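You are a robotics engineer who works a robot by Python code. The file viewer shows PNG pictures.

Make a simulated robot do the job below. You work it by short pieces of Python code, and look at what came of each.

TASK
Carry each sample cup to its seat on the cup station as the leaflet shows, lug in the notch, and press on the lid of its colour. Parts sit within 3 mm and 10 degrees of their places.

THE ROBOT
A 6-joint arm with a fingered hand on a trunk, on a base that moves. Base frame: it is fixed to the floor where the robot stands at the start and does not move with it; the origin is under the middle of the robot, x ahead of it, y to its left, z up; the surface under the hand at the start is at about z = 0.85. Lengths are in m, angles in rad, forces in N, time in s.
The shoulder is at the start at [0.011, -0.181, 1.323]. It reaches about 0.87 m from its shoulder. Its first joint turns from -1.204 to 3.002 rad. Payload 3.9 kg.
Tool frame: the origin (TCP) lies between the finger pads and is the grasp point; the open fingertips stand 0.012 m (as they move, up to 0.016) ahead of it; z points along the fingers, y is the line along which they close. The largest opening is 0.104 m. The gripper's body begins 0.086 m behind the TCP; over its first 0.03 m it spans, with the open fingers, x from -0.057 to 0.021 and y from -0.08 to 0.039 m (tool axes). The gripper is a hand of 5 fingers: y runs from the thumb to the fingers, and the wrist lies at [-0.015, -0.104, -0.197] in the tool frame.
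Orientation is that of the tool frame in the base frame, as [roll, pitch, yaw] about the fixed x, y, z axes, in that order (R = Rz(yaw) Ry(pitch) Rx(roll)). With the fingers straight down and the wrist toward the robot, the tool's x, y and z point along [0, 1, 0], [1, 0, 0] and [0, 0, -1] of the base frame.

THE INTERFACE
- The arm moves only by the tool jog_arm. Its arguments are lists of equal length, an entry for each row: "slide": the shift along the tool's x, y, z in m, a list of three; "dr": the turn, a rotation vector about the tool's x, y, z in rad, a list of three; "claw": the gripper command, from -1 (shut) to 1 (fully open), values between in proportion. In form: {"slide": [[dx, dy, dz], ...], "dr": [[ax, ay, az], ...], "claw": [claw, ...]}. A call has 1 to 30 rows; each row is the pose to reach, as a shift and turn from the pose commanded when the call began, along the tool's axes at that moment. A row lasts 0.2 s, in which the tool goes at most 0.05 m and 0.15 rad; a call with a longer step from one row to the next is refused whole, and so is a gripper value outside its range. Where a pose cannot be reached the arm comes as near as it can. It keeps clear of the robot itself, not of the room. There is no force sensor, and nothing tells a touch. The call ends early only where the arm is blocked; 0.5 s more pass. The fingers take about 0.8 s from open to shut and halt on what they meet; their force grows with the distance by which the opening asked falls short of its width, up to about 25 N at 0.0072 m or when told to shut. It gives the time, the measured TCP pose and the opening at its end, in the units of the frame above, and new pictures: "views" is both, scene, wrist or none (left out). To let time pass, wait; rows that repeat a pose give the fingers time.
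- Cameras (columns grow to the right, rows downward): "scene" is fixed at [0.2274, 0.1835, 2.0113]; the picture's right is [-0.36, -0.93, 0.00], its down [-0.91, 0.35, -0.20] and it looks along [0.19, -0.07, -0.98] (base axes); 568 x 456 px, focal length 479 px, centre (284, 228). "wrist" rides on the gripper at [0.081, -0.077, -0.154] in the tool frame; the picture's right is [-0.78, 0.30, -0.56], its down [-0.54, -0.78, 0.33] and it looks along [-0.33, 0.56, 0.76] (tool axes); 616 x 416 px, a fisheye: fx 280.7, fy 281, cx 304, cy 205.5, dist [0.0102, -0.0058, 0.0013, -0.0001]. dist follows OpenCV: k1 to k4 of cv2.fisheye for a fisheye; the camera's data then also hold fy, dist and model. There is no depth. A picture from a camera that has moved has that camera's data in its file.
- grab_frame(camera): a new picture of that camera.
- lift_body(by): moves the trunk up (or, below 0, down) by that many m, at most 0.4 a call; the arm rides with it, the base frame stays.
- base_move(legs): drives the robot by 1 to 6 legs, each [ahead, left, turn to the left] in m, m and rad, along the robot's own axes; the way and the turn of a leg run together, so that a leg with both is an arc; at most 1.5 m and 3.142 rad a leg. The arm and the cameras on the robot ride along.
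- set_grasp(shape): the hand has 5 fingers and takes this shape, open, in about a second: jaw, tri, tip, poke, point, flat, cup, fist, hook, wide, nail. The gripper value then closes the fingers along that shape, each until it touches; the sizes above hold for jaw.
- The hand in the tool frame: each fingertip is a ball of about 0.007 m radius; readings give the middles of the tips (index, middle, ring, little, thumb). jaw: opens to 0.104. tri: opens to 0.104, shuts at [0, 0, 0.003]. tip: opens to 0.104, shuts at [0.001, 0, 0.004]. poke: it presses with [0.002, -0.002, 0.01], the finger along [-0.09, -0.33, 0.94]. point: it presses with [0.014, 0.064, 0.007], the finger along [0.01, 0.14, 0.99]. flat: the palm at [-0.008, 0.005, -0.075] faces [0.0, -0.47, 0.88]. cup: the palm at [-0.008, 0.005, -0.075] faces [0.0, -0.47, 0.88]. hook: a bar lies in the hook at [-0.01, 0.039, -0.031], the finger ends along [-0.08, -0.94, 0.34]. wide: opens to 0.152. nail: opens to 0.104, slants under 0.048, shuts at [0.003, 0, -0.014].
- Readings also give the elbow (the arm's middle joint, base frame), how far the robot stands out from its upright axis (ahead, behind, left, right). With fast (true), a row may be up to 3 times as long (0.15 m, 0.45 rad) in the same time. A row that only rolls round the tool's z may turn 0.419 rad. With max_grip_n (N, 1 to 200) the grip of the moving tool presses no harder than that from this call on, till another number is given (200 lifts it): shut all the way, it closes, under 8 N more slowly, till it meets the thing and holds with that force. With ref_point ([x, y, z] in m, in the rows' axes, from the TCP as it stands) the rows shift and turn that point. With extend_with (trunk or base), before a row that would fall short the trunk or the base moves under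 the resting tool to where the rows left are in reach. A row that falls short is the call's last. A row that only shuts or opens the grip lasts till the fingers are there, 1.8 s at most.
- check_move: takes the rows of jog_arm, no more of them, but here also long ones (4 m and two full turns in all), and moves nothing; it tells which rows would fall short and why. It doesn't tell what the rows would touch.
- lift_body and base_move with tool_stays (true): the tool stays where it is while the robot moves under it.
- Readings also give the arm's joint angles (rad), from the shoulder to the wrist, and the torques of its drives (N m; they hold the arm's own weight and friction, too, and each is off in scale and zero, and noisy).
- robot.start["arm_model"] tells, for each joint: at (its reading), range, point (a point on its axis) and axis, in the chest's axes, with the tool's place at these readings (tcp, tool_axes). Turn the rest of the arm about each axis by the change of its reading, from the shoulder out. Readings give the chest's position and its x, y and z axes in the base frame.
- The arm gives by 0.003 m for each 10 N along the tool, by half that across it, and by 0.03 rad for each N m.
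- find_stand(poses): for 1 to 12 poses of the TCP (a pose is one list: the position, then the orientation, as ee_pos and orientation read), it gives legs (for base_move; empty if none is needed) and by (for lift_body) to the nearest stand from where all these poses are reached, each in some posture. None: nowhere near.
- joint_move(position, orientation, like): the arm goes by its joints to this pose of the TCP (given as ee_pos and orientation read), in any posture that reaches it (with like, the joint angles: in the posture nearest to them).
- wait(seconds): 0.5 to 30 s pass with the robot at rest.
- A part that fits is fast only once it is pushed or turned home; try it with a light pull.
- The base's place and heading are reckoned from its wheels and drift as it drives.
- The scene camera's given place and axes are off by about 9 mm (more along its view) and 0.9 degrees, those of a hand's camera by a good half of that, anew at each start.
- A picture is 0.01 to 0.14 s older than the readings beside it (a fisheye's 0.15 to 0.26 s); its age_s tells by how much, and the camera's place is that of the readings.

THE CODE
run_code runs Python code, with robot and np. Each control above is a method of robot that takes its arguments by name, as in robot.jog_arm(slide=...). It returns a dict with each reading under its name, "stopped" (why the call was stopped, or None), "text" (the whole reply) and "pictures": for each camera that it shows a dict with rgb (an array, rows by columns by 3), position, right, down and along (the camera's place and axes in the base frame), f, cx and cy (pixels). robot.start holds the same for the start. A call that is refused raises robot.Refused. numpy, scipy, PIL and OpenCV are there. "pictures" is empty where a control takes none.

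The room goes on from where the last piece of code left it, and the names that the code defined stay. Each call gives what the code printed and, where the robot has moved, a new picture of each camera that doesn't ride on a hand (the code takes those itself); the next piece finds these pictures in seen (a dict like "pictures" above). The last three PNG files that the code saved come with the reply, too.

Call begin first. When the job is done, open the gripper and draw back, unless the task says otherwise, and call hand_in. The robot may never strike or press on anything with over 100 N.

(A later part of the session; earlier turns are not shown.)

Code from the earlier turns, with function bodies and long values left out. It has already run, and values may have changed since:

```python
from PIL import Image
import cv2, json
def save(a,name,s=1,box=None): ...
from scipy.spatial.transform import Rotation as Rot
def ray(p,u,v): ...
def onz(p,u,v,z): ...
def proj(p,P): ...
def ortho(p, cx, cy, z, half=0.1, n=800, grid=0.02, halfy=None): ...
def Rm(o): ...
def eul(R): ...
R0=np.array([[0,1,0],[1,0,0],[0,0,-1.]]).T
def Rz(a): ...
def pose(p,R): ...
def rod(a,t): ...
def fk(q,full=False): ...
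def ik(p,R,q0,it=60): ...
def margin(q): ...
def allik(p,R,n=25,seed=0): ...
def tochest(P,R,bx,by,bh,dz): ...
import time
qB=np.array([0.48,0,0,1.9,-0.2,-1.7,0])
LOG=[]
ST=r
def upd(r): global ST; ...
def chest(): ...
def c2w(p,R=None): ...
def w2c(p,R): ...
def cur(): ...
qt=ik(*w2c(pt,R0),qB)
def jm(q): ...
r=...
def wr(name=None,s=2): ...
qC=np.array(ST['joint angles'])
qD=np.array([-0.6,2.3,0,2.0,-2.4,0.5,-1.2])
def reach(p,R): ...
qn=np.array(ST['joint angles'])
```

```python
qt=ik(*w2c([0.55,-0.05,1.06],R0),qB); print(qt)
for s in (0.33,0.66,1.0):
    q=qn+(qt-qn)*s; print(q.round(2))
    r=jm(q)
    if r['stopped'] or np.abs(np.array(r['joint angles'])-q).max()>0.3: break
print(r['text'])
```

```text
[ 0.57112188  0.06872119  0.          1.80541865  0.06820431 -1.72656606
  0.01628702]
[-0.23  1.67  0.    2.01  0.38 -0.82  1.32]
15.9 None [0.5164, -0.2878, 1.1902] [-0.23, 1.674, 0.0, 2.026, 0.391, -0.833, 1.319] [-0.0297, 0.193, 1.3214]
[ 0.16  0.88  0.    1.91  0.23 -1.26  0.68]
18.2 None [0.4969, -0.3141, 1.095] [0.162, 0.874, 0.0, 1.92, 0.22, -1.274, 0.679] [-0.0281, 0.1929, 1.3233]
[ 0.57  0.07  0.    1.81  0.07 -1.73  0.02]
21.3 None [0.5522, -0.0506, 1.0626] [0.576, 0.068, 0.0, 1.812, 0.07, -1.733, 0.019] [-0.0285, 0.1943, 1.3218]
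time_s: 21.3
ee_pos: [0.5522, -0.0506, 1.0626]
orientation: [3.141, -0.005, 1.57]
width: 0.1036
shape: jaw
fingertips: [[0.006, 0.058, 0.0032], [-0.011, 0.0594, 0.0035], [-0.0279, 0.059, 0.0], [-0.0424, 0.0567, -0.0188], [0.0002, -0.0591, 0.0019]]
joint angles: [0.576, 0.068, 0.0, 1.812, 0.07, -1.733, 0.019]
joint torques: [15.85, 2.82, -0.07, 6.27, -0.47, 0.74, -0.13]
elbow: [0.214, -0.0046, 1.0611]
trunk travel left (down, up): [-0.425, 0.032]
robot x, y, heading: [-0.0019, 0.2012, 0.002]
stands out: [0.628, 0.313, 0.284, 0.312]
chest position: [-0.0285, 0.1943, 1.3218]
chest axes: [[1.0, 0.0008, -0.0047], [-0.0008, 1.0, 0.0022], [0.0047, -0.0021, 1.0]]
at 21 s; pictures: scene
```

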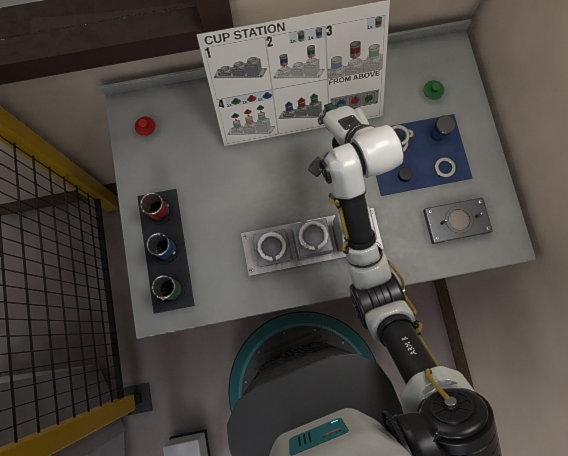

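```python
CLAW=1.0
def Ry_(a): return Rz(np.radians(a))@R0
def rows(p,R,p0,Rc,v=0.03,w=0.1,ease=True):
    d=Rc.T@(np.array(p)-p0); rv=Rot.from_matrix(Rc.T@R).as_rotvec()
    n=max(1,int(np.ceil(max(np.linalg.norm(d)/v,np.linalg.norm(rv)/w))))
    if ease and n>=2:
        n=int(np.ceil(n*1.45)); s=(1-np.cos(np.pi*np.arange(1,n+1)/n))/2
    else: s=np.arange(1,n+1)/n
    return np.outer(s,d),np.outer(s,rv)
def pathok(p,R,n=8,verbose=False):
    p0,Rc=cur(); q=np.array(ST['joint angles']); rv=Rot.from_matrix(Rc.T@R).as_rotvec(); mm=9
    for s in np.linspace(0,1,n+1)[1:]:
        q=ik(*w2c(p0+(np.array(p)-p0)*s,Rc@Rot.from_rotvec(rv*s).as_matrix()),q)
        if q is None: return None,-1
        mm=min(mm,margin(q))
    return q,mm
def go(p,R=None,claw=None,v=0.03,w=0.09,quiet=False,**kw):
    global CLAW
    if claw is not None: CLAW=claw
    p0,Rc=cur()
    if R is None: R=Rc
    q,mm=pathok(p,R)
    if q is None: raise Exception('no ik on path')
    sl,dr=rows(p,R,p0,Rc,v,w)
    if len(sl)>30:
        rv=Rot.from_matrix(Rc.T@R).as_rotvec()
        go((p0+np.array(p))/2,Rc@Rot.from_rotvec(rv/2).as_matrix(),None,v,w,True,**kw); return go(p,R,None,v,w,quiet,**kw)
    r=upd(robot.jog_arm(slide=sl.tolist(),dr=dr.tolist(),claw=[CLAW]*len(sl),**kw))
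    pe,Re=cur()
    if not quiet or r['stopped']: print('t',r['time_s'],'stop',r['stopped'],'pos',r['ee_pos'],'err mm',((pe-p)*1000).round(1),'deg',np.degrees(Rot.from_matrix(Re@R.T).as_rotvec()).round(2),'w',r['width'],'q',r['joint angles'],'m %.2f'%mm)
    if r['stopped']: raise Exception('stopped: '+r['text'])
    return r
w=wr()
for P,a in (([0.52,0.0,1.04],0),([0.50,-0.06,1.03],-30),([0.48,-0.14,1.03],0),([0.47,-0.08,1.03],25),([0.48,0.05,1.0],20)):
    print(P,a,ik(*w2c(P,Ry_(a)),qB))
r=upd(robot.set_grasp(shape='tri')); print(r['text'])
```

```text
[0.52, 0.0, 1.04] 0 [ 0.46896539 -0.11597116  0.          1.9060159  -0.11588092 -1.72324063
 -0.03773026]
[0.5, -0.06, 1.03] -30 [ 0.41959678 -0.0810325   0.          1.8910416  -0.39034424 -1.71294685
  0.36058347]
[0.48, -0.14, 1.03] 0 [ 0.26822706  0.52422362  0.          2.0328421   0.48290714 -1.59595231
  0.22581493]
[0.47, -0.08, 1.03] 25 [ 0.29030605  0.47709515  0.          2.07643688  0.70787011 -1.64988103
 -0.10148927]
[0.48, 0.05, 1.0] 20 [ 0.32528634 -0.19263768  0.          2.00967029  0.02256023 -1.72121495
 -0.33433165]
time_s: 22.2
ee_pos: [0.552, -0.0509, 1.0626]
orientation: [3.141, -0.005, 1.57]
width: 0.102
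shape: tri
fingertips: [[0.0081, 0.0585, 0.0032], [-0.0091, 0.059, 0.0041], [-0.0243, -0.0068, -0.0528], [-0.037, -0.0086, -0.0572], [0.0001, -0.0602, 0.0019]]
joint angles: [0.574, 0.068, 0.0, 1.812, 0.07, -1.733, 0.019]
joint torques: [16.59, 1.7, -0.36, 5.8, -0.66, 0.87, -0.12]
elbow: [0.214, -0.0046, 1.0611]
trunk travel left (down, up): [-0.425, 0.032]
robot x, y, heading: [-0.0019, 0.2012, 0.002]
stands out: [0.628, 0.313, 0.284, 0.312]
chest position: [-0.0285, 0.1943, 1.3218]
chest axes: [[1.0, 0.0008, -0.0046], [-0.0008, 1.0, 0.0022], [0.0046, -0.0022, 1.0]]
at 22 s; pictures: scene
```

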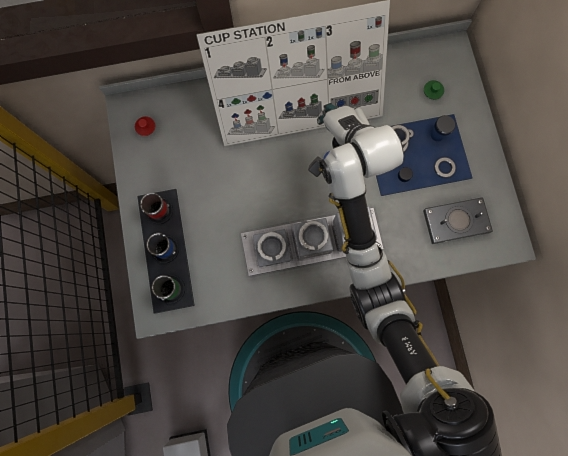

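```python
V=[]
for P,a in (([0.52,0.0,1.04],0),([0.50,-0.06,1.03],-35),([0.47,-0.14,1.03],0),([0.44,-0.08,1.02],35),([0.46,0.04,1.0],25),([0.44,0.03,1.0],50)):
    go(P,Ry_(a)); robot.wait(seconds=0.5); V.append(wr())
def sheet(ws,name,cols=2,s=1.3):
    ims=[cv2.resize(w['rgb'] if isinstance(w,dict) else w,None,fx=s,fy=s,interpolation=cv2.INTER_CUBIC) for w in ws]
    while len(ims)%cols: ims.append(np.zeros_like(ims[0]))
    Image.fromarray(np.vstack([np.hstack(ims[i:i+cols]) for i in range(0,len(ims),cols)])).save(name)
sheet(V,'a.png')
```

```text
t 23.6 stop None pos [0.5196, 0.0001, 1.0396] err mm [-0.4  0.1 -0.4] deg [-0.34 -0.03  0.07] w 0.102 q [0.464, -0.126, 0.0, 1.911, -0.131, -1.724, -0.045] m 0.27
t 26.6 stop None pos [0.4983, -0.06, 1.029] err mm [-1.7  0.  -1. ] deg [0.35 0.01 0.35] w 0.102 q [0.428, -0.106, 0.0, 1.873, -0.457, -1.721, 0.419] m 0.29
t 29.7 stop None pos [0.4695, -0.1406, 1.0309] err mm [-0.5 -0.6  0.9] deg [-0.23  0.15 -0.45] w 0.102 q [0.239, 0.539, 0.0, 2.08, 0.48, -1.614, 0.253] m 0.27
t 32.9 stop None pos [0.4398, -0.0781, 1.0206] err mm [-0.2  1.9  0.6] deg [-0.16 -0.07  0.13] w 0.102 q [0.194, 0.609, 0.0, 2.15, 0.899, -1.58, -0.173] m 0.37
t 35.3 stop None pos [0.4603, 0.0388, 0.9993] err mm [ 0.3 -1.2 -0.7] deg [ 0.27  0.23 -0.06] w 0.102 q [0.286, -0.117, 0.0, 2.087, 0.152, -1.777, -0.358] m 0.22
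t 37.8 stop None pos [0.4412, 0.0301, 1.0008] err mm [1.2 0.1 0.8] deg [-0.19  0.01  0.2 ] w 0.102 q [0.293, 0.101, 0.0, 2.11, 0.607, -1.878, -0.539] m 0.15
at 38 s; pictures: scene, a.png
```

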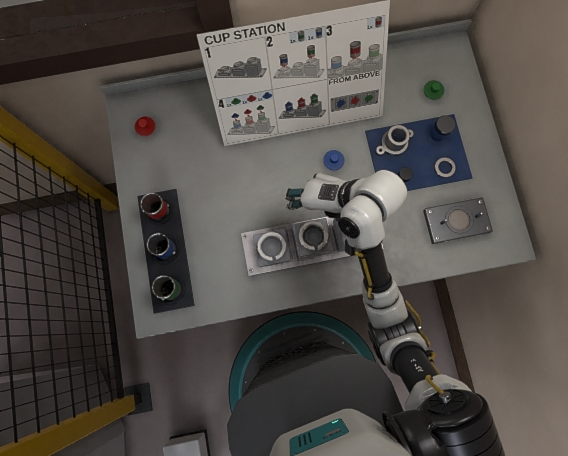

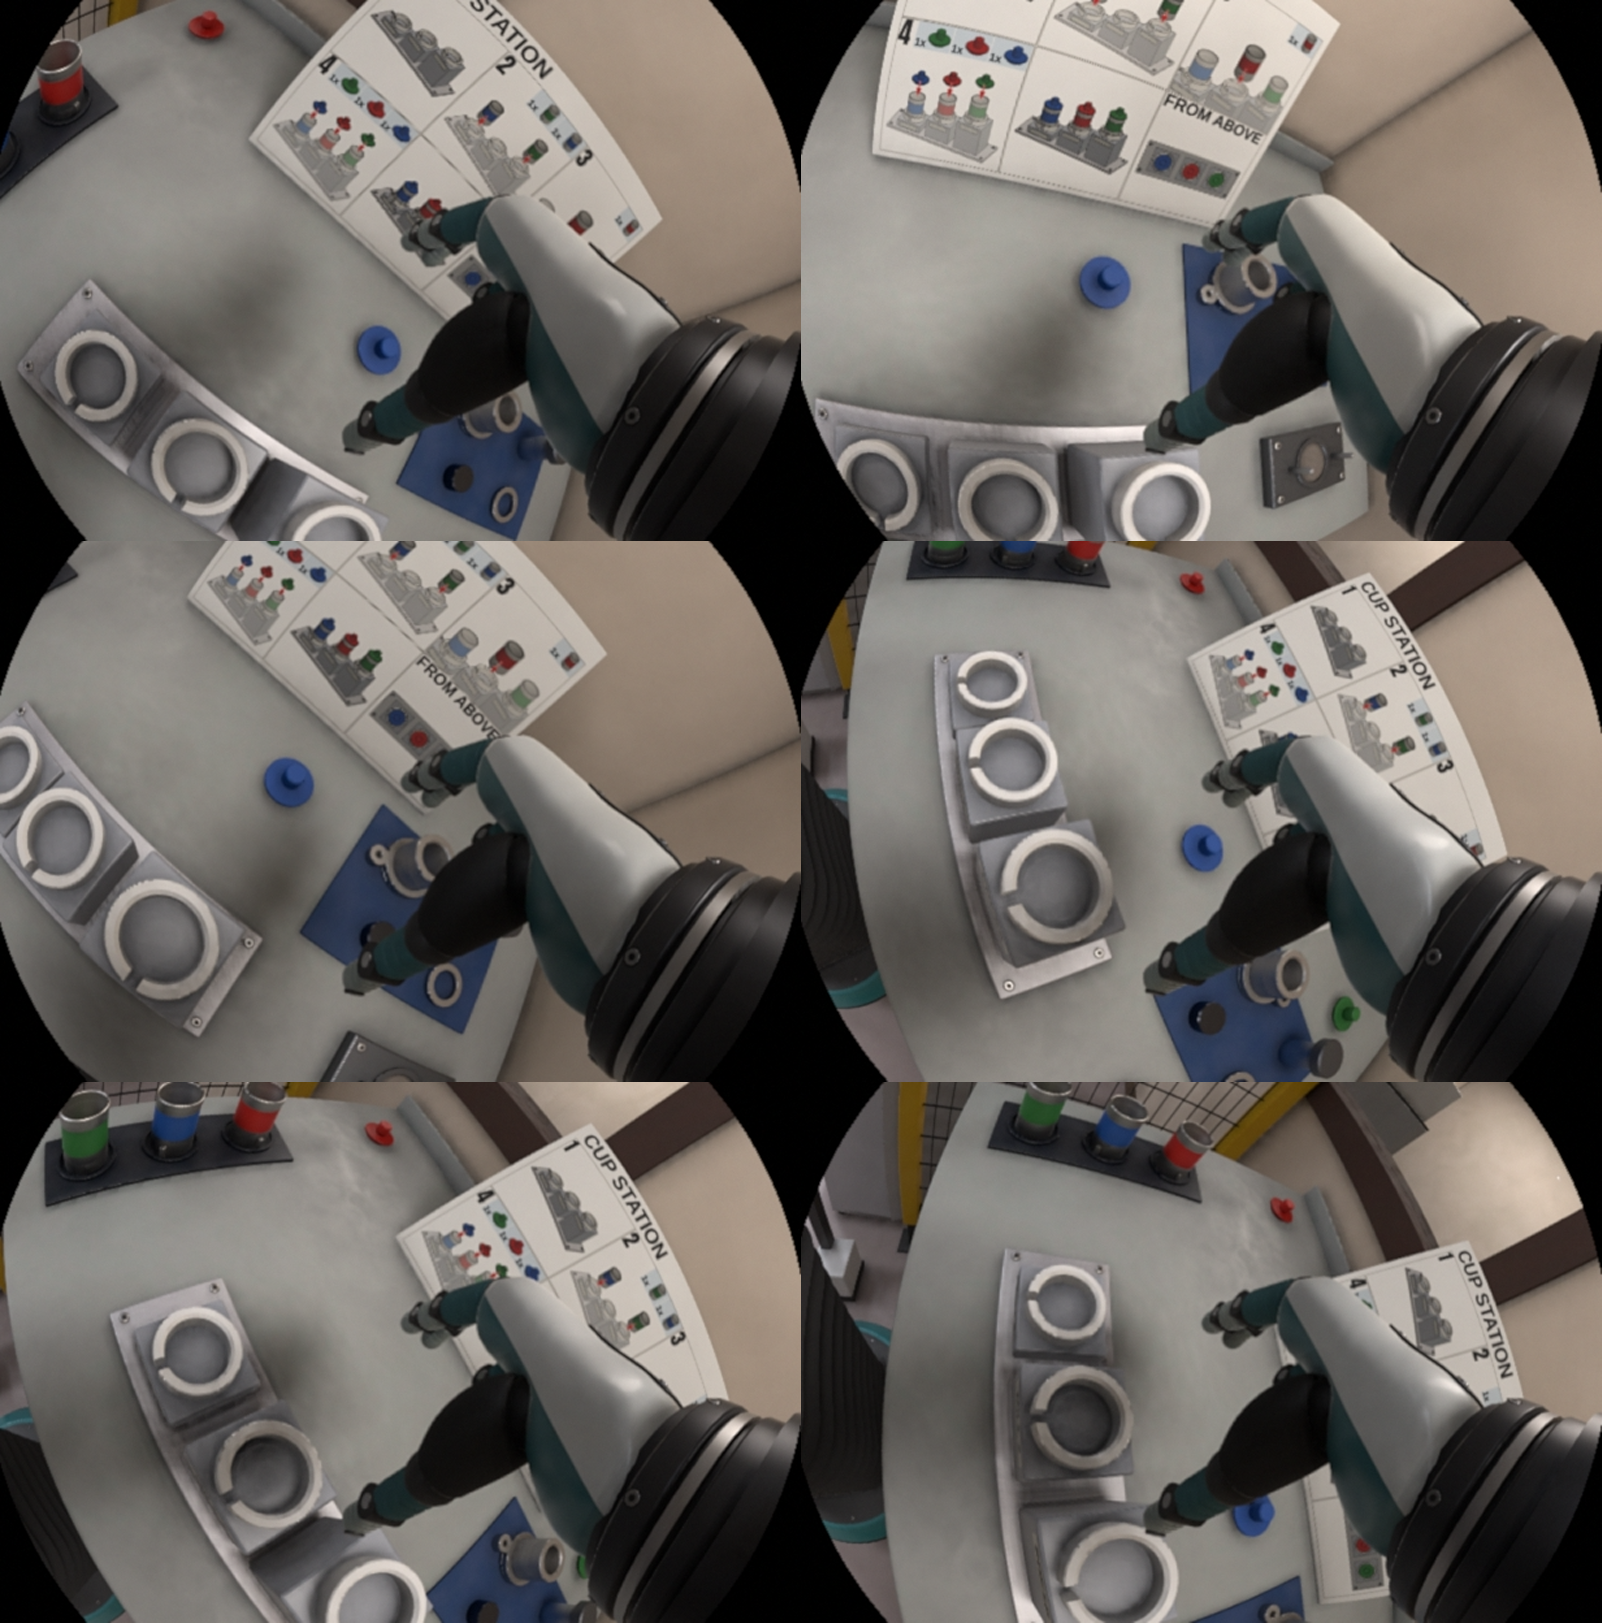

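```python
from scipy.optimize import least_squares
def camT(w):
    return np.array(w['position']),np.array([w['right'],w['down'],w['along']]).T
for w in V:
    p,R=w['tcp']; c,C=camT(w); print((R.T@(c-p)).round(4),np.degrees(Rot.from_matrix(R.T@C).as_rotvec()).round(2))
man={0:dict(BL=(89,293),FL=(28,367),kb=(383,349),kr=(208,18),lBL=(249,139),lTR=(662,218)),
1:dict(BL=(822,413),kb=(1107,277),lBL=(873,153),lTR=(1339,23)),
2:dict(BL=(21,710),BR=(248,942),FR=(196,1022),kb=(293,776),lBL=(188,597),lTR=(607,654)),
3:dict(FL=(944,658),BR=(1099,953),FR=(1008,986),kb=(1209,847),kr=(1197,577),lBL=(1187,659),lTL=(1369,573)),
4:dict(FL=(124,1318),BL=(214,1288),kr=(385,1128),lBL=(396,1238),lTL=(591,1124)),
5:dict(FL=(1015,1255),BL=(1100,1271),kr=(1287,1205),lTL=(1468,1241))}
obs={}
tiles=[]
for i,d in man.items():
    for k,(u,v) in d.items():
        uu=(u-801*(i%2)+.5)/1.3-.5; vv=(v-541*(i//2)+.5)/1.3-.5
        obs.setdefault(k,{})[i]=np.array([uu,vv])
def tri(ws,uvs):
    A=np.zeros((3,3)); b=np.zeros(3)
    for w,uv in zip(ws,uvs):
        d=ray(w,*uv); M=np.eye(3)-np.outer(d,d); A+=M; b+=M@np.array(w['position'])
    return np.linalg.solve(A,b)
for k,o in obs.items():
    P=tri([V[i] for i in o],o.values()); print(k,P.round(4),[ (proj(V[i],P)-uv).round(1).tolist() for i,uv in o.items()])
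```

```text
[ 0.0809 -0.0766 -0.1541] [-38.37  38.36 143.84]
[ 0.0825 -0.0731 -0.1563] [-38.89  38.27 144.12]
[ 0.0806 -0.0764 -0.1537] [-38.81  38.35 143.63]
[ 0.0808 -0.0757 -0.1544] [-38.72  38.53 143.6 ]
[ 0.081  -0.0753 -0.1537] [-38.67  38.52 143.71]
[ 0.0827 -0.077  -0.1537] [-38.64  38.71 143.7 ]
BL [0.4793 0.1983 0.8527] [[-1.7, -0.8], [-1.9, 0.3], [-0.4, -0.2], [0.4, 1.6], [1.1, 2.6]]
FL [0.3917 0.2098 0.864 ] [[-2.3, -0.4], [-0.3, -0.1], [-0.9, 0.5], [2.3, 2.2]]
kb [ 0.5831 -0.0832  0.8693] [[1.3, -0.3], [-1.6, 0.9], [-0.9, -0.2], [0.9, 1.0]]
kr [0.834  0.336  0.8804] [[-1.2, -0.2], [-0.7, 0.3], [-0.2, -0.7], [1.5, 1.3]]
lBL [0.7229 0.1638 0.853 ] [[0.4, 0.1], [-3.3, 0.6], [-0.7, -0.6], [0.7, 1.9], [1.0, 0.6]]
lTR [ 0.797  -0.2741  1.1153] [[0.2, 1.8], [-1.2, -1.3], [0.4, -0.4]]
BR [ 0.4229 -0.1167  0.8612] [[-1.5, -0.8], [0.9, 1.5]]
FR [ 0.3386 -0.1029  0.8593] [[-1.9, -1.0], [1.1, 1.9]]
lTL [0.8645 0.1425 1.1145] [[-0.4, -0.1], [-0.0, -0.6], [0.3, 0.7]]
at 38 s; pictures: none, as the robot has not moved
```

```python
def settle(t=0.5): return upd(robot.wait(seconds=t))
def shot(name=None,s=2):
    settle(); return wr(name,s)
Ms=[]
def tilt(a,rx=0,ry=0): return Ry_(a)@Rot.from_rotvec(np.radians([rx,ry,0])).as_matrix()
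for P,R in (([0.52,0.03,1.05],tilt(20,20,0)),([0.50,-0.02,1.04],tilt(10,0,-20)),([0.50,-0.04,1.04],tilt(0,-12,15)),([0.46,-0.02,1.02],tilt(15,0,0))):
    try:
        go(P,R); w=shot(); V.append(w)
        p,R=w['tcp']; c,C=camT(w); Ms.append(np.r_[R.T@(c-p),Rot.from_matrix(R.T@C).as_rotvec()]); print(Ms[-1].round(4),ST['ee_pos'])
    except Exception as e: print(e)
sheet(V[6:],'a.png')
```

```text
no ik on path
t 40.7 stop None pos [0.4863, -0.0078, 1.0307] err mm [-13.7  12.2  -9.3] deg [4.42 2.35 9.7 ] w 0.102 q [0.365, -0.18, 0.0, 2.039, -0.171, -1.721, -0.517] m 0.15
[ 0.0821 -0.0776 -0.153  -0.673   0.6726  2.5087] [0.4862, -0.0077, 1.0307]
t 44.0 stop None pos [0.4984, -0.0405, 1.0401] err mm [-1.6 -0.5  0.1] deg [ 0.3  -0.12 -0.26] w 0.102 q [0.201, 0.304, 0.0, 2.147, 0.422, -1.421, 0.325] m 0.29
[ 0.0817 -0.0773 -0.1531 -0.6753  0.6692  2.5071] [0.4983, -0.0408, 1.0399]
t 46.4 stop None pos [0.4611, -0.0209, 1.0208] err mm [ 1.1 -0.9  0.8] deg [-0.11  0.18  0.08] w 0.102 q [0.291, 0.077, 0.0, 2.142, 0.23, -1.792, -0.136] m 0.23
[ 0.0822 -0.0756 -0.1533 -0.6737  0.6697  2.5058] [0.4595, -0.0209, 1.0205]
at 47 s; pictures: scene, a.png
```

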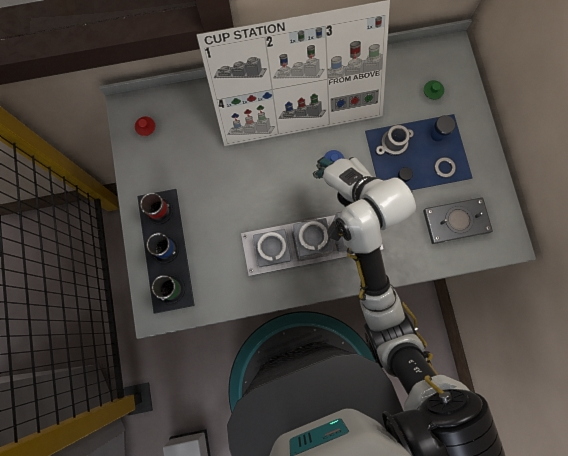

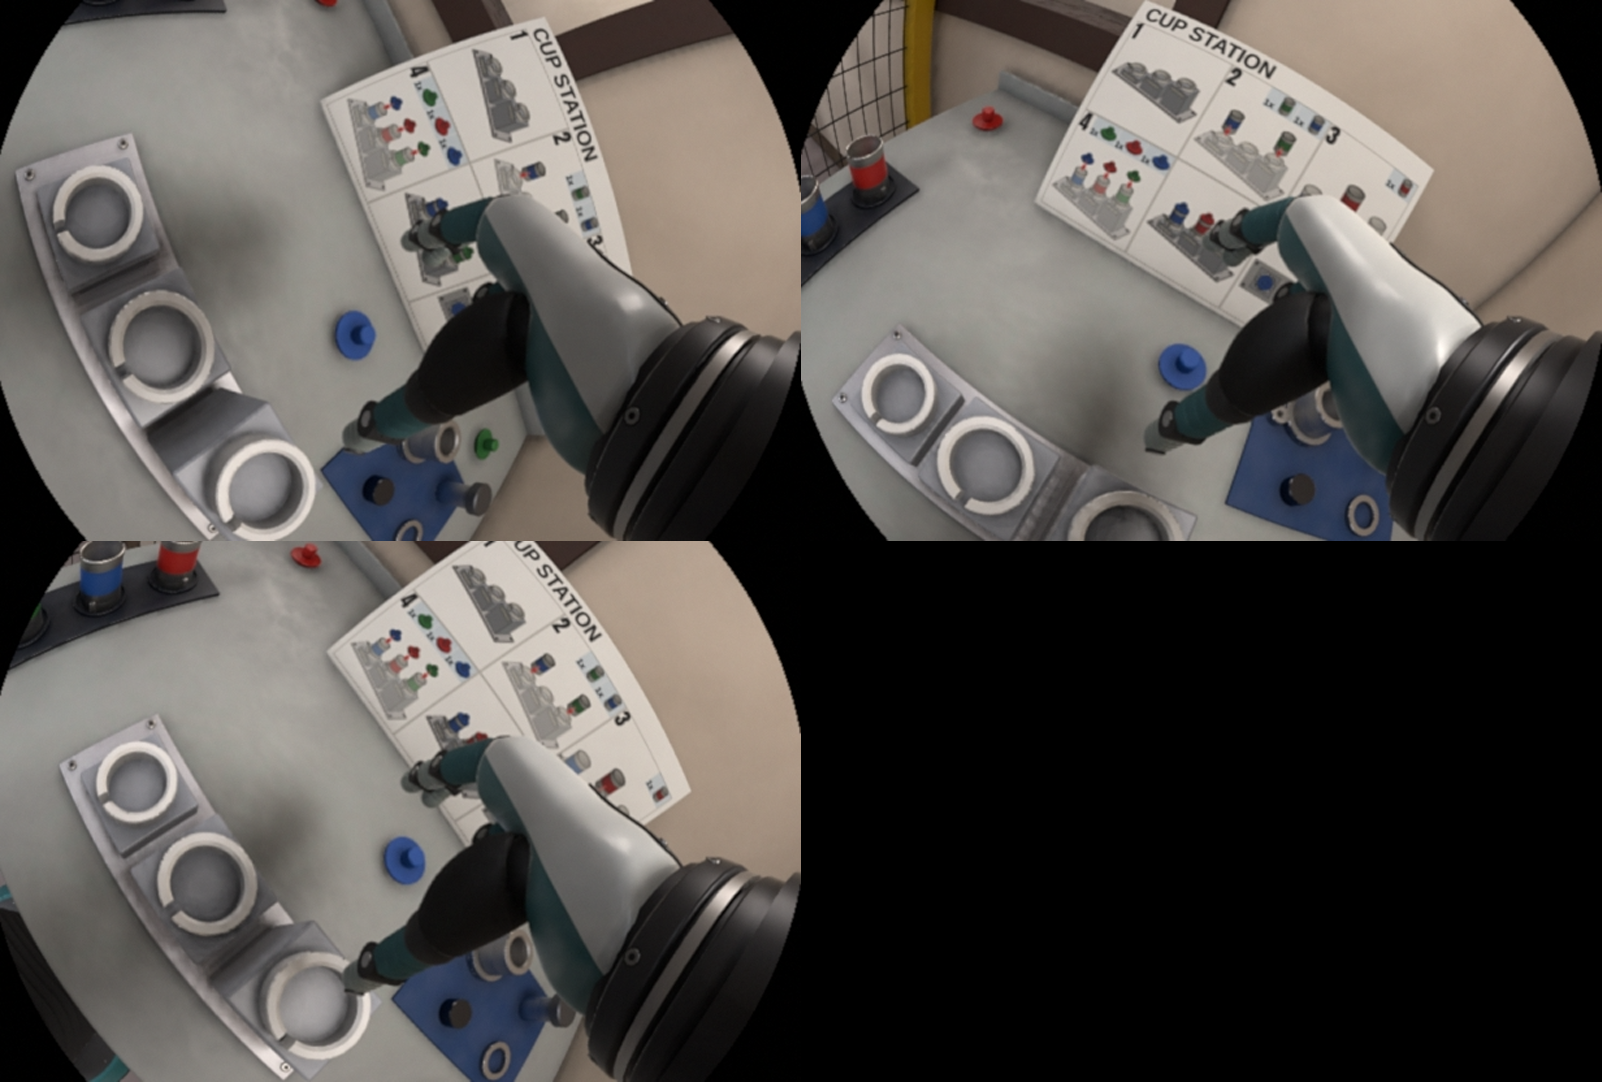

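```python
# hand mask: pixels that are constant across views
G=np.stack([cv2.cvtColor(w['rgb'],cv2.COLOR_RGB2GRAY).astype(float) for w in V])
hm=np.zeros((416,616),np.uint8)
cv2.fillPoly(hm,[np.array([(300,170),(380,142),(420,150),(530,235),(616,245),(616,416),(445,416),(440,360),(395,300),(350,325),(270,355),(255,330),(310,280),(330,240),(360,215),(310,215)])],255)
yy,xx=np.mgrid[:416,:616]; hm[np.hypot(xx-304,yy-205.5)>300]=255
mask=255-hm
sift=cv2.SIFT_create(contrastThreshold=0.015)
def feats(w):
    g=cv2.cvtColor(w['rgb'],cv2.COLOR_RGB2GRAY)
    k,d=sift.detectAndCompute(g,mask); return np.array([x.pt for x in k])-0.25,d,np.array([x.size for x in k])
FE=[feats(w) for w in V]; print([len(f[0]) for f in FE])
par={}
def find(a):
    while par.setdefault(a,a)!=a: a=par[a]
    return a
bf=cv2.BFMatcher()
for i in range(len(V)):
  for j in range(i+1,len(V)):
    for m,n in bf.knnMatch(FE[i][1],FE[j][1],k=2):
        if m.distance<0.7*n.distance and FE[i][2][m.queryIdx]<12:
            a=FE[i][0][m.queryIdx]; b=FE[j][0][m.trainIdx]
            P=tri([V[i],V[j]],[a,b])
            if np.linalg.norm(proj(V[i],P)-a)<4 and np.linalg.norm(proj(V[j],P)-b)<4 and 0.8<P[2]<1.2:
                par[find((i,m.queryIdx))]=find((j,m.trainIdx))
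tr={}
for a in list(par): tr.setdefault(find(a),[]).append(a)
tracks=[{i:FE[i][0][k] for i,k in t} for t in tr.values() if len(t)>=3 and len(set(i for i,k in t))==len(t)]
print(len(tracks))
for k in ('BL','FL','BR','FR','kb'): tracks.append(obs[k])
def adj(w,x):
    c,C=camT(w); U,_,Vt=np.linalg.svd(C); C=U@Vt
    C2=C@Rot.from_rotvec(x[3:6]).as_matrix(); o=dict(w)
    o.update(position=c+C@x[:3],right=C2[:,0],down=C2[:,1],along=C2[:,2]); return o
def BA(V,tracks,sp=0.0005,sr=0.0015):
    P0=np.array([tri([V[i] for i in t],t.values()) for t in tracks]); nv=len(V)
    idx=[[k for k,t in enumerate(tracks) if i in t] for i in range(nv)]
    uv=[np.array([tracks[k][i] for k in idx[i]]).reshape(-1,2) for i in range(nv)]
    from scipy.sparse import lil_matrix
    def res(x):
        P=x[6+6*nv:].reshape(-1,3); out=[]
        for i in range(nv):
            e=(proj(adj(V[i],x[:6]+x[6+6*i:12+6*i]),P[idx[i]])-uv[i]).ravel()/0.35
            out.append(np.sign(e)*np.sqrt(2*np.log1p(e*e/2)))
        out.append((x[6:6+6*nv].reshape(-1,6)/np.r_[[sp]*3,[sr]*3]).ravel()); out.append(x[:6]/np.r_[[0.005]*3,[0.01]*3])
        return np.concatenate(out)
    x0=np.r_[np.zeros(6+6*nv),P0.ravel()]
    s=least_squares(res,x0,x_scale=1e-3,method='trf',max_nfev=40)
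    cov=np.linalg.inv(s.jac.T@s.jac)
    return s.x,np.sqrt(np.diag(cov))[:6],s
t=time.time(); x,sd,s=BA(V,tracks); print(time.time()-t)
print('mount',(x[:3]*1000).round(1),np.degrees(x[3:6]).round(2),'sd',(sd[:3]*1000).round(1),np.degrees(sd[3:]).round(2),'rms',np.sqrt(np.mean(s.fun**2)))
pv=x[6:6+6*len(V)].reshape(-1,6); print((pv[:,:3]*1000).round(1),np.degrees(pv[:,3:]).round(2))
print(x[-15:].reshape(-1,3).round(4))
```

```text
[833, 891, 765, 773, 784, 718, 748, 928, 848]
385
238.32706880569458
mount [-0.3  3.8 -5.1] [-0.18 -0.02  0.12] sd [0.8 0.7 1.3] [0.1  0.08 0.14] rms 0.8760989645312667
[[-0.1 -0.2  0.8]
 [-0.5  0.5 -0.2]
 [-0.  -0.5 -0.3]
 [-0.9  0.3 -0.3]
 [-0.1  0.6 -0.3]
 [ 0.2 -0.1  0.9]
 [ 0.2 -0.2 -0.1]
 [ 1.  -0.6 -0.2]
 [ 0.3  0.4 -0.3]] [[-0.04 -0.03  0.02]
 [ 0.07 -0.03 -0.33]
 [ 0.08 -0.05  0.07]
 [-0.08 -0.02  0.02]
 [ 0.01 -0.04  0.02]
 [-0.13  0.02 -0.03]
 [ 0.01  0.02  0.07]
 [ 0.07  0.03  0.07]
 [ 0.    0.09  0.09]]
[[ 0.4731  0.1948  0.8598]
 [ 0.3871  0.2088  0.8624]
 [ 0.4172 -0.119   0.8592]
 [ 0.3319 -0.1044  0.8592]
 [ 0.5805 -0.084   0.8658]]
at 47 s; pictures: none, as the robot has not moved
```

```python
XM=x[:6].copy()
VA=[adj(V[i],XM+pv[i]) for i in range(len(V))]
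def cal(w): return adj(w,XM)
from scipy.ndimage import map_coordinates, gaussian_filter1d
from scipy.optimize import minimize
def gray(w):
    if 'g' not in w: w['g']=cv2.cvtColor(w['rgb'],cv2.COLOR_RGB2GRAY).astype(float)
    return w['g']
def samp(w,P,img=None,usemask=True):
    uv=proj(w,P); g=gray(w) if img is None else img
    val=map_coordinates(g,[uv[...,1],uv[...,0]],order=1,mode='constant',cval=np.nan)
    if usemask and w.get('model')=='fisheye':
        m=map_coordinates(mask,[uv[...,1],uv[...,0]],order=0,mode='constant',cval=0); val=np.where(m>0,val,np.nan)
    return val
th=np.radians(np.arange(0,360,6))
def circ(c,r,t=th): return np.stack([c[0]+r*np.cos(t),c[1]+r*np.sin(t),np.full_like(t,c[2])],-1)
def ringscore(ws,c,r):
    return np.nanmean([samp(w,circ(c,r))-0.5*(samp(w,circ(c,r-0.0075))+samp(w,circ(c,r+0.0075))) for w in ws])
SE=[]
ey=np.array([np.sin(np.radians(10)),np.cos(np.radians(10))])
for k in (1,0,-1):
    c0=np.array([0.4023,0.0451])+k*0.097*ey
    z=max(np.arange(0.87,0.98,0.002),key=lambda z:ringscore(VA,[*c0,z],0.032))
    o=minimize(lambda v:-ringscore(VA,v[:3]/1000,v[3]/1000),np.r_[c0,z,0.032]*1000,method='Nelder-Mead',options=dict(initial_simplex=np.r_[c0,z,0.032]*1000+np.r_[np.zeros((1,4)),np.eye(4)*2],xatol=0.02,fatol=0.01))
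    print(o.x.round(1),o.fun); SE.append(o.x[:3]/1000)
ims=[]
for c,ii in zip(SE,((4,5,8),(4,5,8),(2,3,8))):
    for i in ii: ims.append(ortho(VA[i],*c,0.05,500,0.01))
sheet(ims,'a.png',3,1)
```

```text
[420.4 143.9 895.6  29.8] -87.77461645253673
[402.4  45.9 931.4  30.2] -81.0288602804863
[384.4 -51.6 967.6  30.4] -82.81289612427784
at 47 s; pictures: a.png
```

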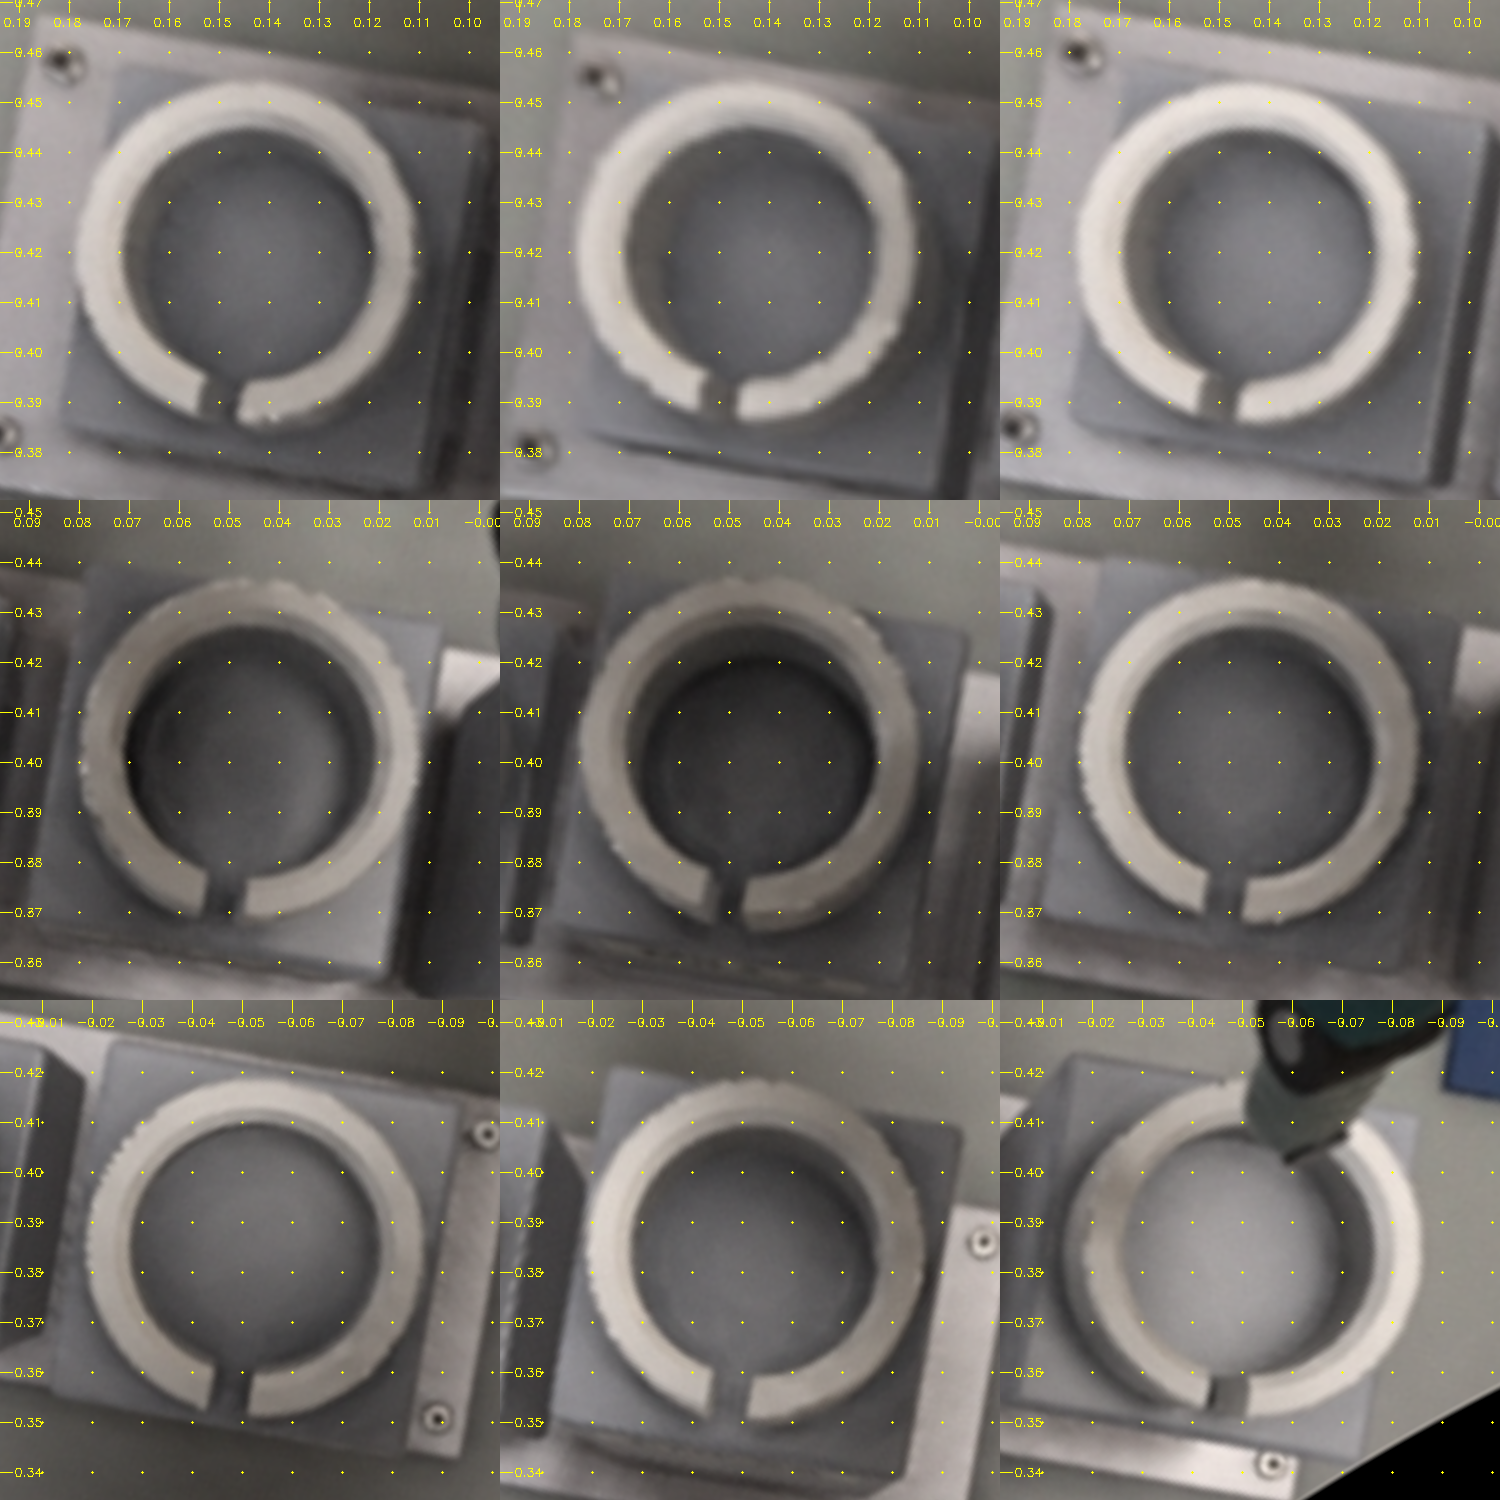

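```python
def check(p,R):
    p0,Rc=cur(); sl,dr=rows(p,R,p0,Rc,0.04,0.12,False)
    return robot.check_move(slide=sl.tolist(),dr=dr.tolist(),claw=[CLAW]*len(sl))['text']
_go=go
def go(p,R=None,claw=None,v=0.03,w=0.09,quiet=False,chk=True,**kw):
    global CLAW
    if claw is not None: CLAW=claw
    p=np.array(p,float); p0,Rc=cur()
    if R is None: R=Rc
    if chk:
        t=check(p,R)
        if not t.startswith('every row'): raise Exception('check: '+t)
    sl,dr=rows(p,R,p0,Rc,v,w)
    if len(sl)>30:
        rv=Rot.from_matrix(Rc.T@R).as_rotvec()
        go((p0+p)/2,Rc@Rot.from_rotvec(rv/2).as_matrix(),None,v,w,True,False,**kw); return go(p,R,None,v,w,quiet,False,**kw)
    r=upd(robot.jog_arm(slide=sl.tolist(),dr=dr.tolist(),claw=[CLAW]*len(sl),**kw))
    pe,Re=cur(); e=(pe-p)*1000; er=np.degrees(Rot.from_matrix(Re@R.T).as_rotvec())
    if not quiet or r['stopped']: print('t',r['time_s'],'pos',r['ee_pos'],'err',e.round(1),'deg',er.round(2),'w',r['width'],'q',r['joint angles'])
    if r['stopped'] or np.linalg.norm(e)>6 or np.linalg.norm(er)>2: raise Exception('short: '+r['text'])
    return r
def base(legs,**kw):
    r=upd(robot.base_move(legs=legs,**kw)); print('base',r['robot x, y, heading'],r['stopped'],r['ee_pos'],r['stands out']); return r
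go([0.48,-0.08,1.06],Ry_(0))
base([[0,0,0.85]])
w=shot('a.png')
```

```text
t 48.3 pos [0.4795, -0.0781, 1.0593] err [-0.5  1.9 -0.7] deg [ 0.12 -0.26  0.24] w 0.102 q [0.384, 0.23, 0.0, 2.103, 0.229, -1.817, 0.117]
base [0.0012, 0.197, 0.852] None [0.5246, 0.375, 1.06] [0.557, 0.326, 0.284, 0.339]
at 51 s; pictures: scene, a.png
```

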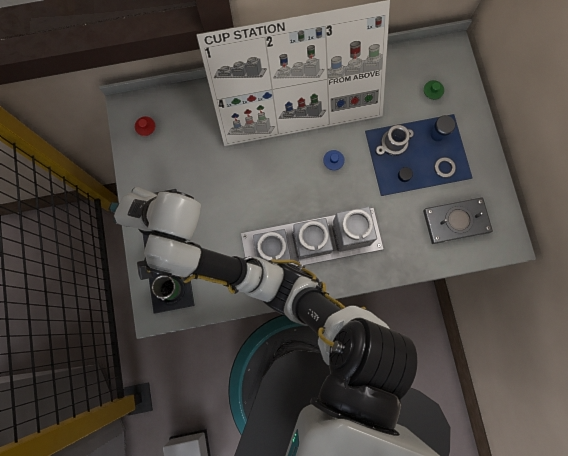

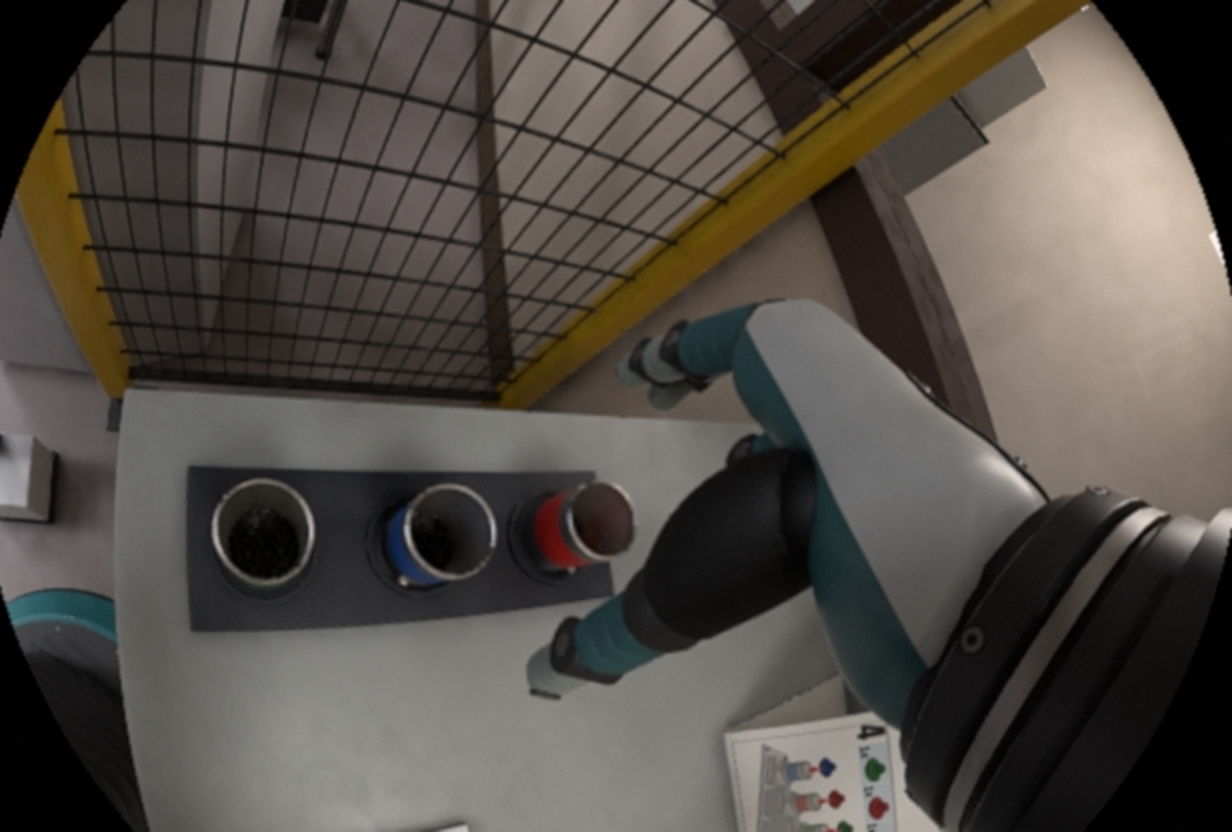

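```python
C=[w]
for P,a in (([0.53,0.33,1.0],50),([0.50,0.36,1.0],85),([0.44,0.36,1.0],40),([0.45,0.42,1.0],10),([0.43,0.42,1.0],-20),([0.55,0.42,1.0],0)):
    print(P,a,ik(*w2c(P,Ry_(a)),qB))
    try: go(P,Ry_(a)); C.append(shot())
    except Exception as e: print(e)
sheet(C[1:],'a.png')
```

```text
[0.53, 0.33, 1.0] 50 [ 0.13960635  0.45433055  0.          2.12346992  0.40886378 -1.56398211
  0.21069011]
t 53.5 pos [0.5293, 0.3312, 0.999] err [-0.7  1.2 -1. ] deg [ 0.03 -0.1  -0.03] w 0.102 q [0.143, 0.431, 0.0, 2.135, 0.389, -1.581, 0.202]
[0.5, 0.36, 1.0] 85 [ 0.21659544  0.5049062   0.          2.06537444  0.8340033  -1.5888268
 -0.27935868]
t 56.5 pos [0.501, 0.361, 1.0014] err [1.  1.  1.4] deg [-0.24  0.25  0.21] w 0.102 q [0.227, 0.501, 0.0, 2.072, 0.834, -1.607, -0.274]
[0.44, 0.36, 1.0] 40 [ 0.13039816 -0.132075    0.          2.23803501 -0.20596683 -1.71222927
  0.02217461]
check: would fall short: row 7 (row 7: the arm would meet the robot's body; short by 0.004 m and 0.052 rad; the last pose is in reach with the trunk moved by -0.05 m; with extend_with the robot looks for a place from which the rows are in reach)
fingertips at the last pose, as now bent (base frame): [[0.478, 0.402, 0.997], [0.49, 0.39, 0.996], [0.449, 0.335, 1.055], [0.456, 0.325, 1.062], [0.393, 0.32, 0.998]]
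[0.45, 0.42, 1.0] 10 [ 0.28497101 -0.39921033  0.          1.89121107 -0.76757596 -1.566928
  0.43399406]
check: would fall short: row 8, 9, 10, 11 (row 8: the arm would meet the robot's body; short by 0.006 m and 0.105 rad; another posture of the arm reaches the last pose; with extend_with the robot looks for a place from which the rows are in reach)
fingertips at the last pose, as now bent (base frame): [[0.505, 0.437, 0.997], [0.509, 0.42, 0.996], [0.446, 0.393, 1.055], [0.447, 0.381, 1.062], [0.39, 0.408, 0.998]]
[0.43, 0.42, 1.0] -20 None
check: would fall short: row 9, 10, 11, 12, 13, 14, 15, 16 (row 9: the arm would meet the robot's body; short by 0.007 m and 0.14 rad; no clear posture reaches the last pose from here; it does with the base -0.071 m ahead and 0.071 to the left; with extend_with the robot looks for a place from which the rows are in reach)
fingertips at the last pose, as now bent (base frame): [[0.486, 0.407, 0.997], [0.481, 0.39, 0.996], [0.414, 0.398, 1.055], [0.409, 0.387, 1.062], [0.373, 0.439, 0.998]]
[0.55, 0.42, 1.0] 0 [ 0.48114138 -0.11930336  0.          1.62173528 -0.58807961 -1.6261295
  0.69808687]
t 62.8 pos [0.5488, 0.4186, 1.0003] err [-1.2 -1.4  0.3] deg [ 0.11 -0.26 -0.1 ] w 0.102 q [0.476, -0.126, 0.0, 1.637, -0.599, -1.628, 0.695]
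at 63 s; pictures: scene, a.png
```

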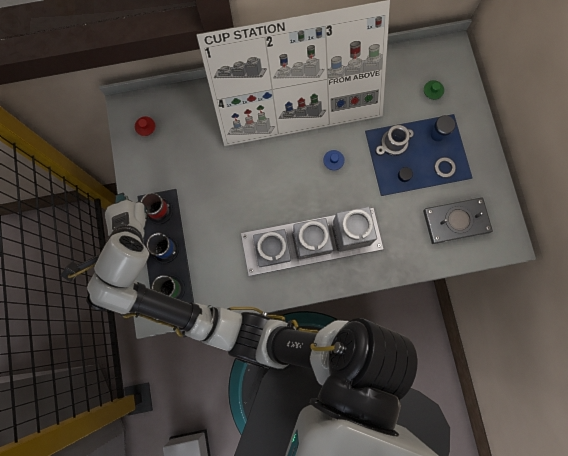

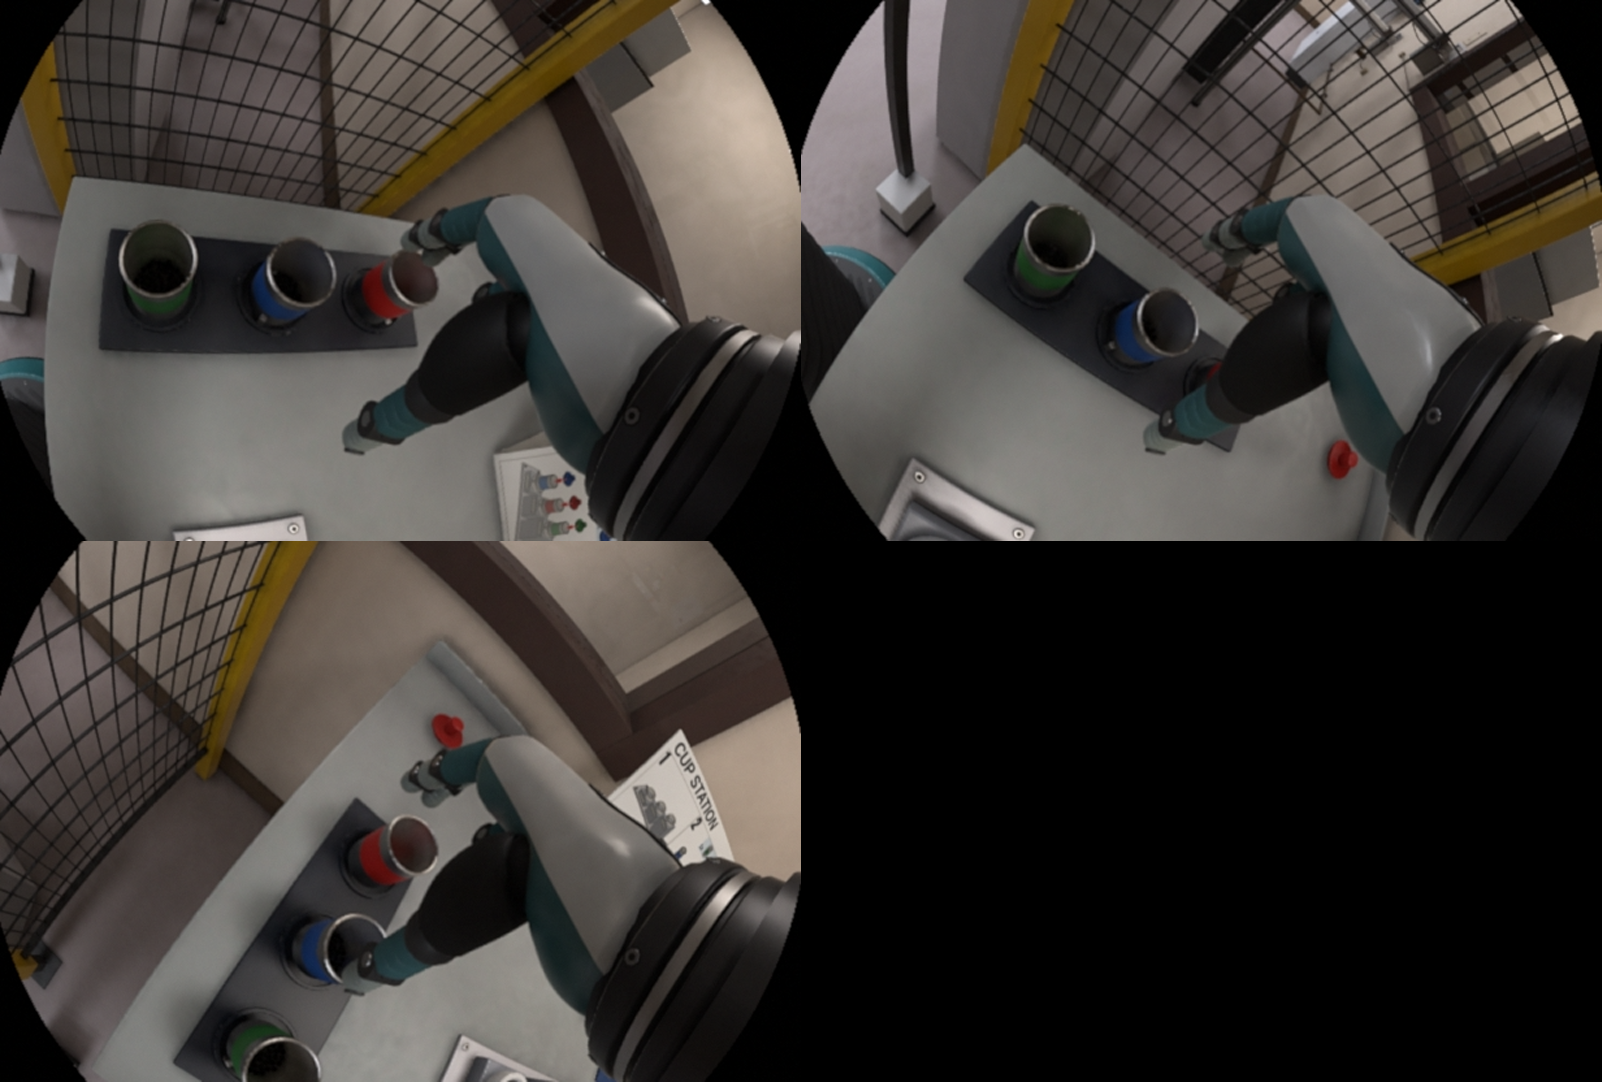

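```python
CA=[cal(w) for w in C]
def ridge(ws,c,r,d=0.003):
    return np.nanmean([np.clip(samp(w,circ(c,r))-np.maximum(samp(w,circ(c,r-d)),samp(w,circ(c,r+d))),-30,40) for w in ws])
def nm(f,x0,st=1.5):
    x0=np.array(x0,float)*1000; n=len(x0)
    o=minimize(lambda v:-f(v/1000),x0,method='Nelder-Mead',options=dict(initial_simplex=x0+np.r_[np.zeros((1,n)),np.eye(n)*st],xatol=0.02,fatol=0.005))
    return o.x/1000,-o.fun
def px(w,u,v,i=0,s=1.3): return ((u-801*(i%2)+.5)/s-.5,(v-541*(i//2)+.5)/s-.5)
g=tri(CA[:3],[(263/2,532/2),px(0,158,258),px(0,1059,240,1)])
b=tri(CA[:3],[(449/2,532/2),px(0,300,272),px(0,1168,322,1)])
rr=tri([CA[0],CA[1],CA[3]],[(598/2,521/2),px(0,412,281),px(0,412,846,2)])
CUP={}
for n,c in (('g',g),('b',b),('r',rr)):
    v,s=nm(lambda v:ridge(CA,v[:3],v[3]),np.r_[c,0.024]); print(n,c.round(4),v.round(4),s); CUP[n]=v
ims=[]
for n in 'gbr':
    for i in (0,1,2 if n!='r' else 3): ims.append(ortho(CA[i],*CUP[n][:2],0.87,0.05,500,0.01))
sheet(ims,'a.png',3,1)
```

```text
g [0.4178 0.405  0.9272] [0.4173 0.4069 0.9244 0.0247] 15.104096233611552
b [0.5132 0.3855 0.9308] [0.511  0.3853 0.9389 0.0239] 15.672856718545427
r [0.6151 0.3703 0.9206] [0.6165 0.3705 0.9247 0.026 ] 11.675660894766628
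at 63 s; pictures: a.png
```

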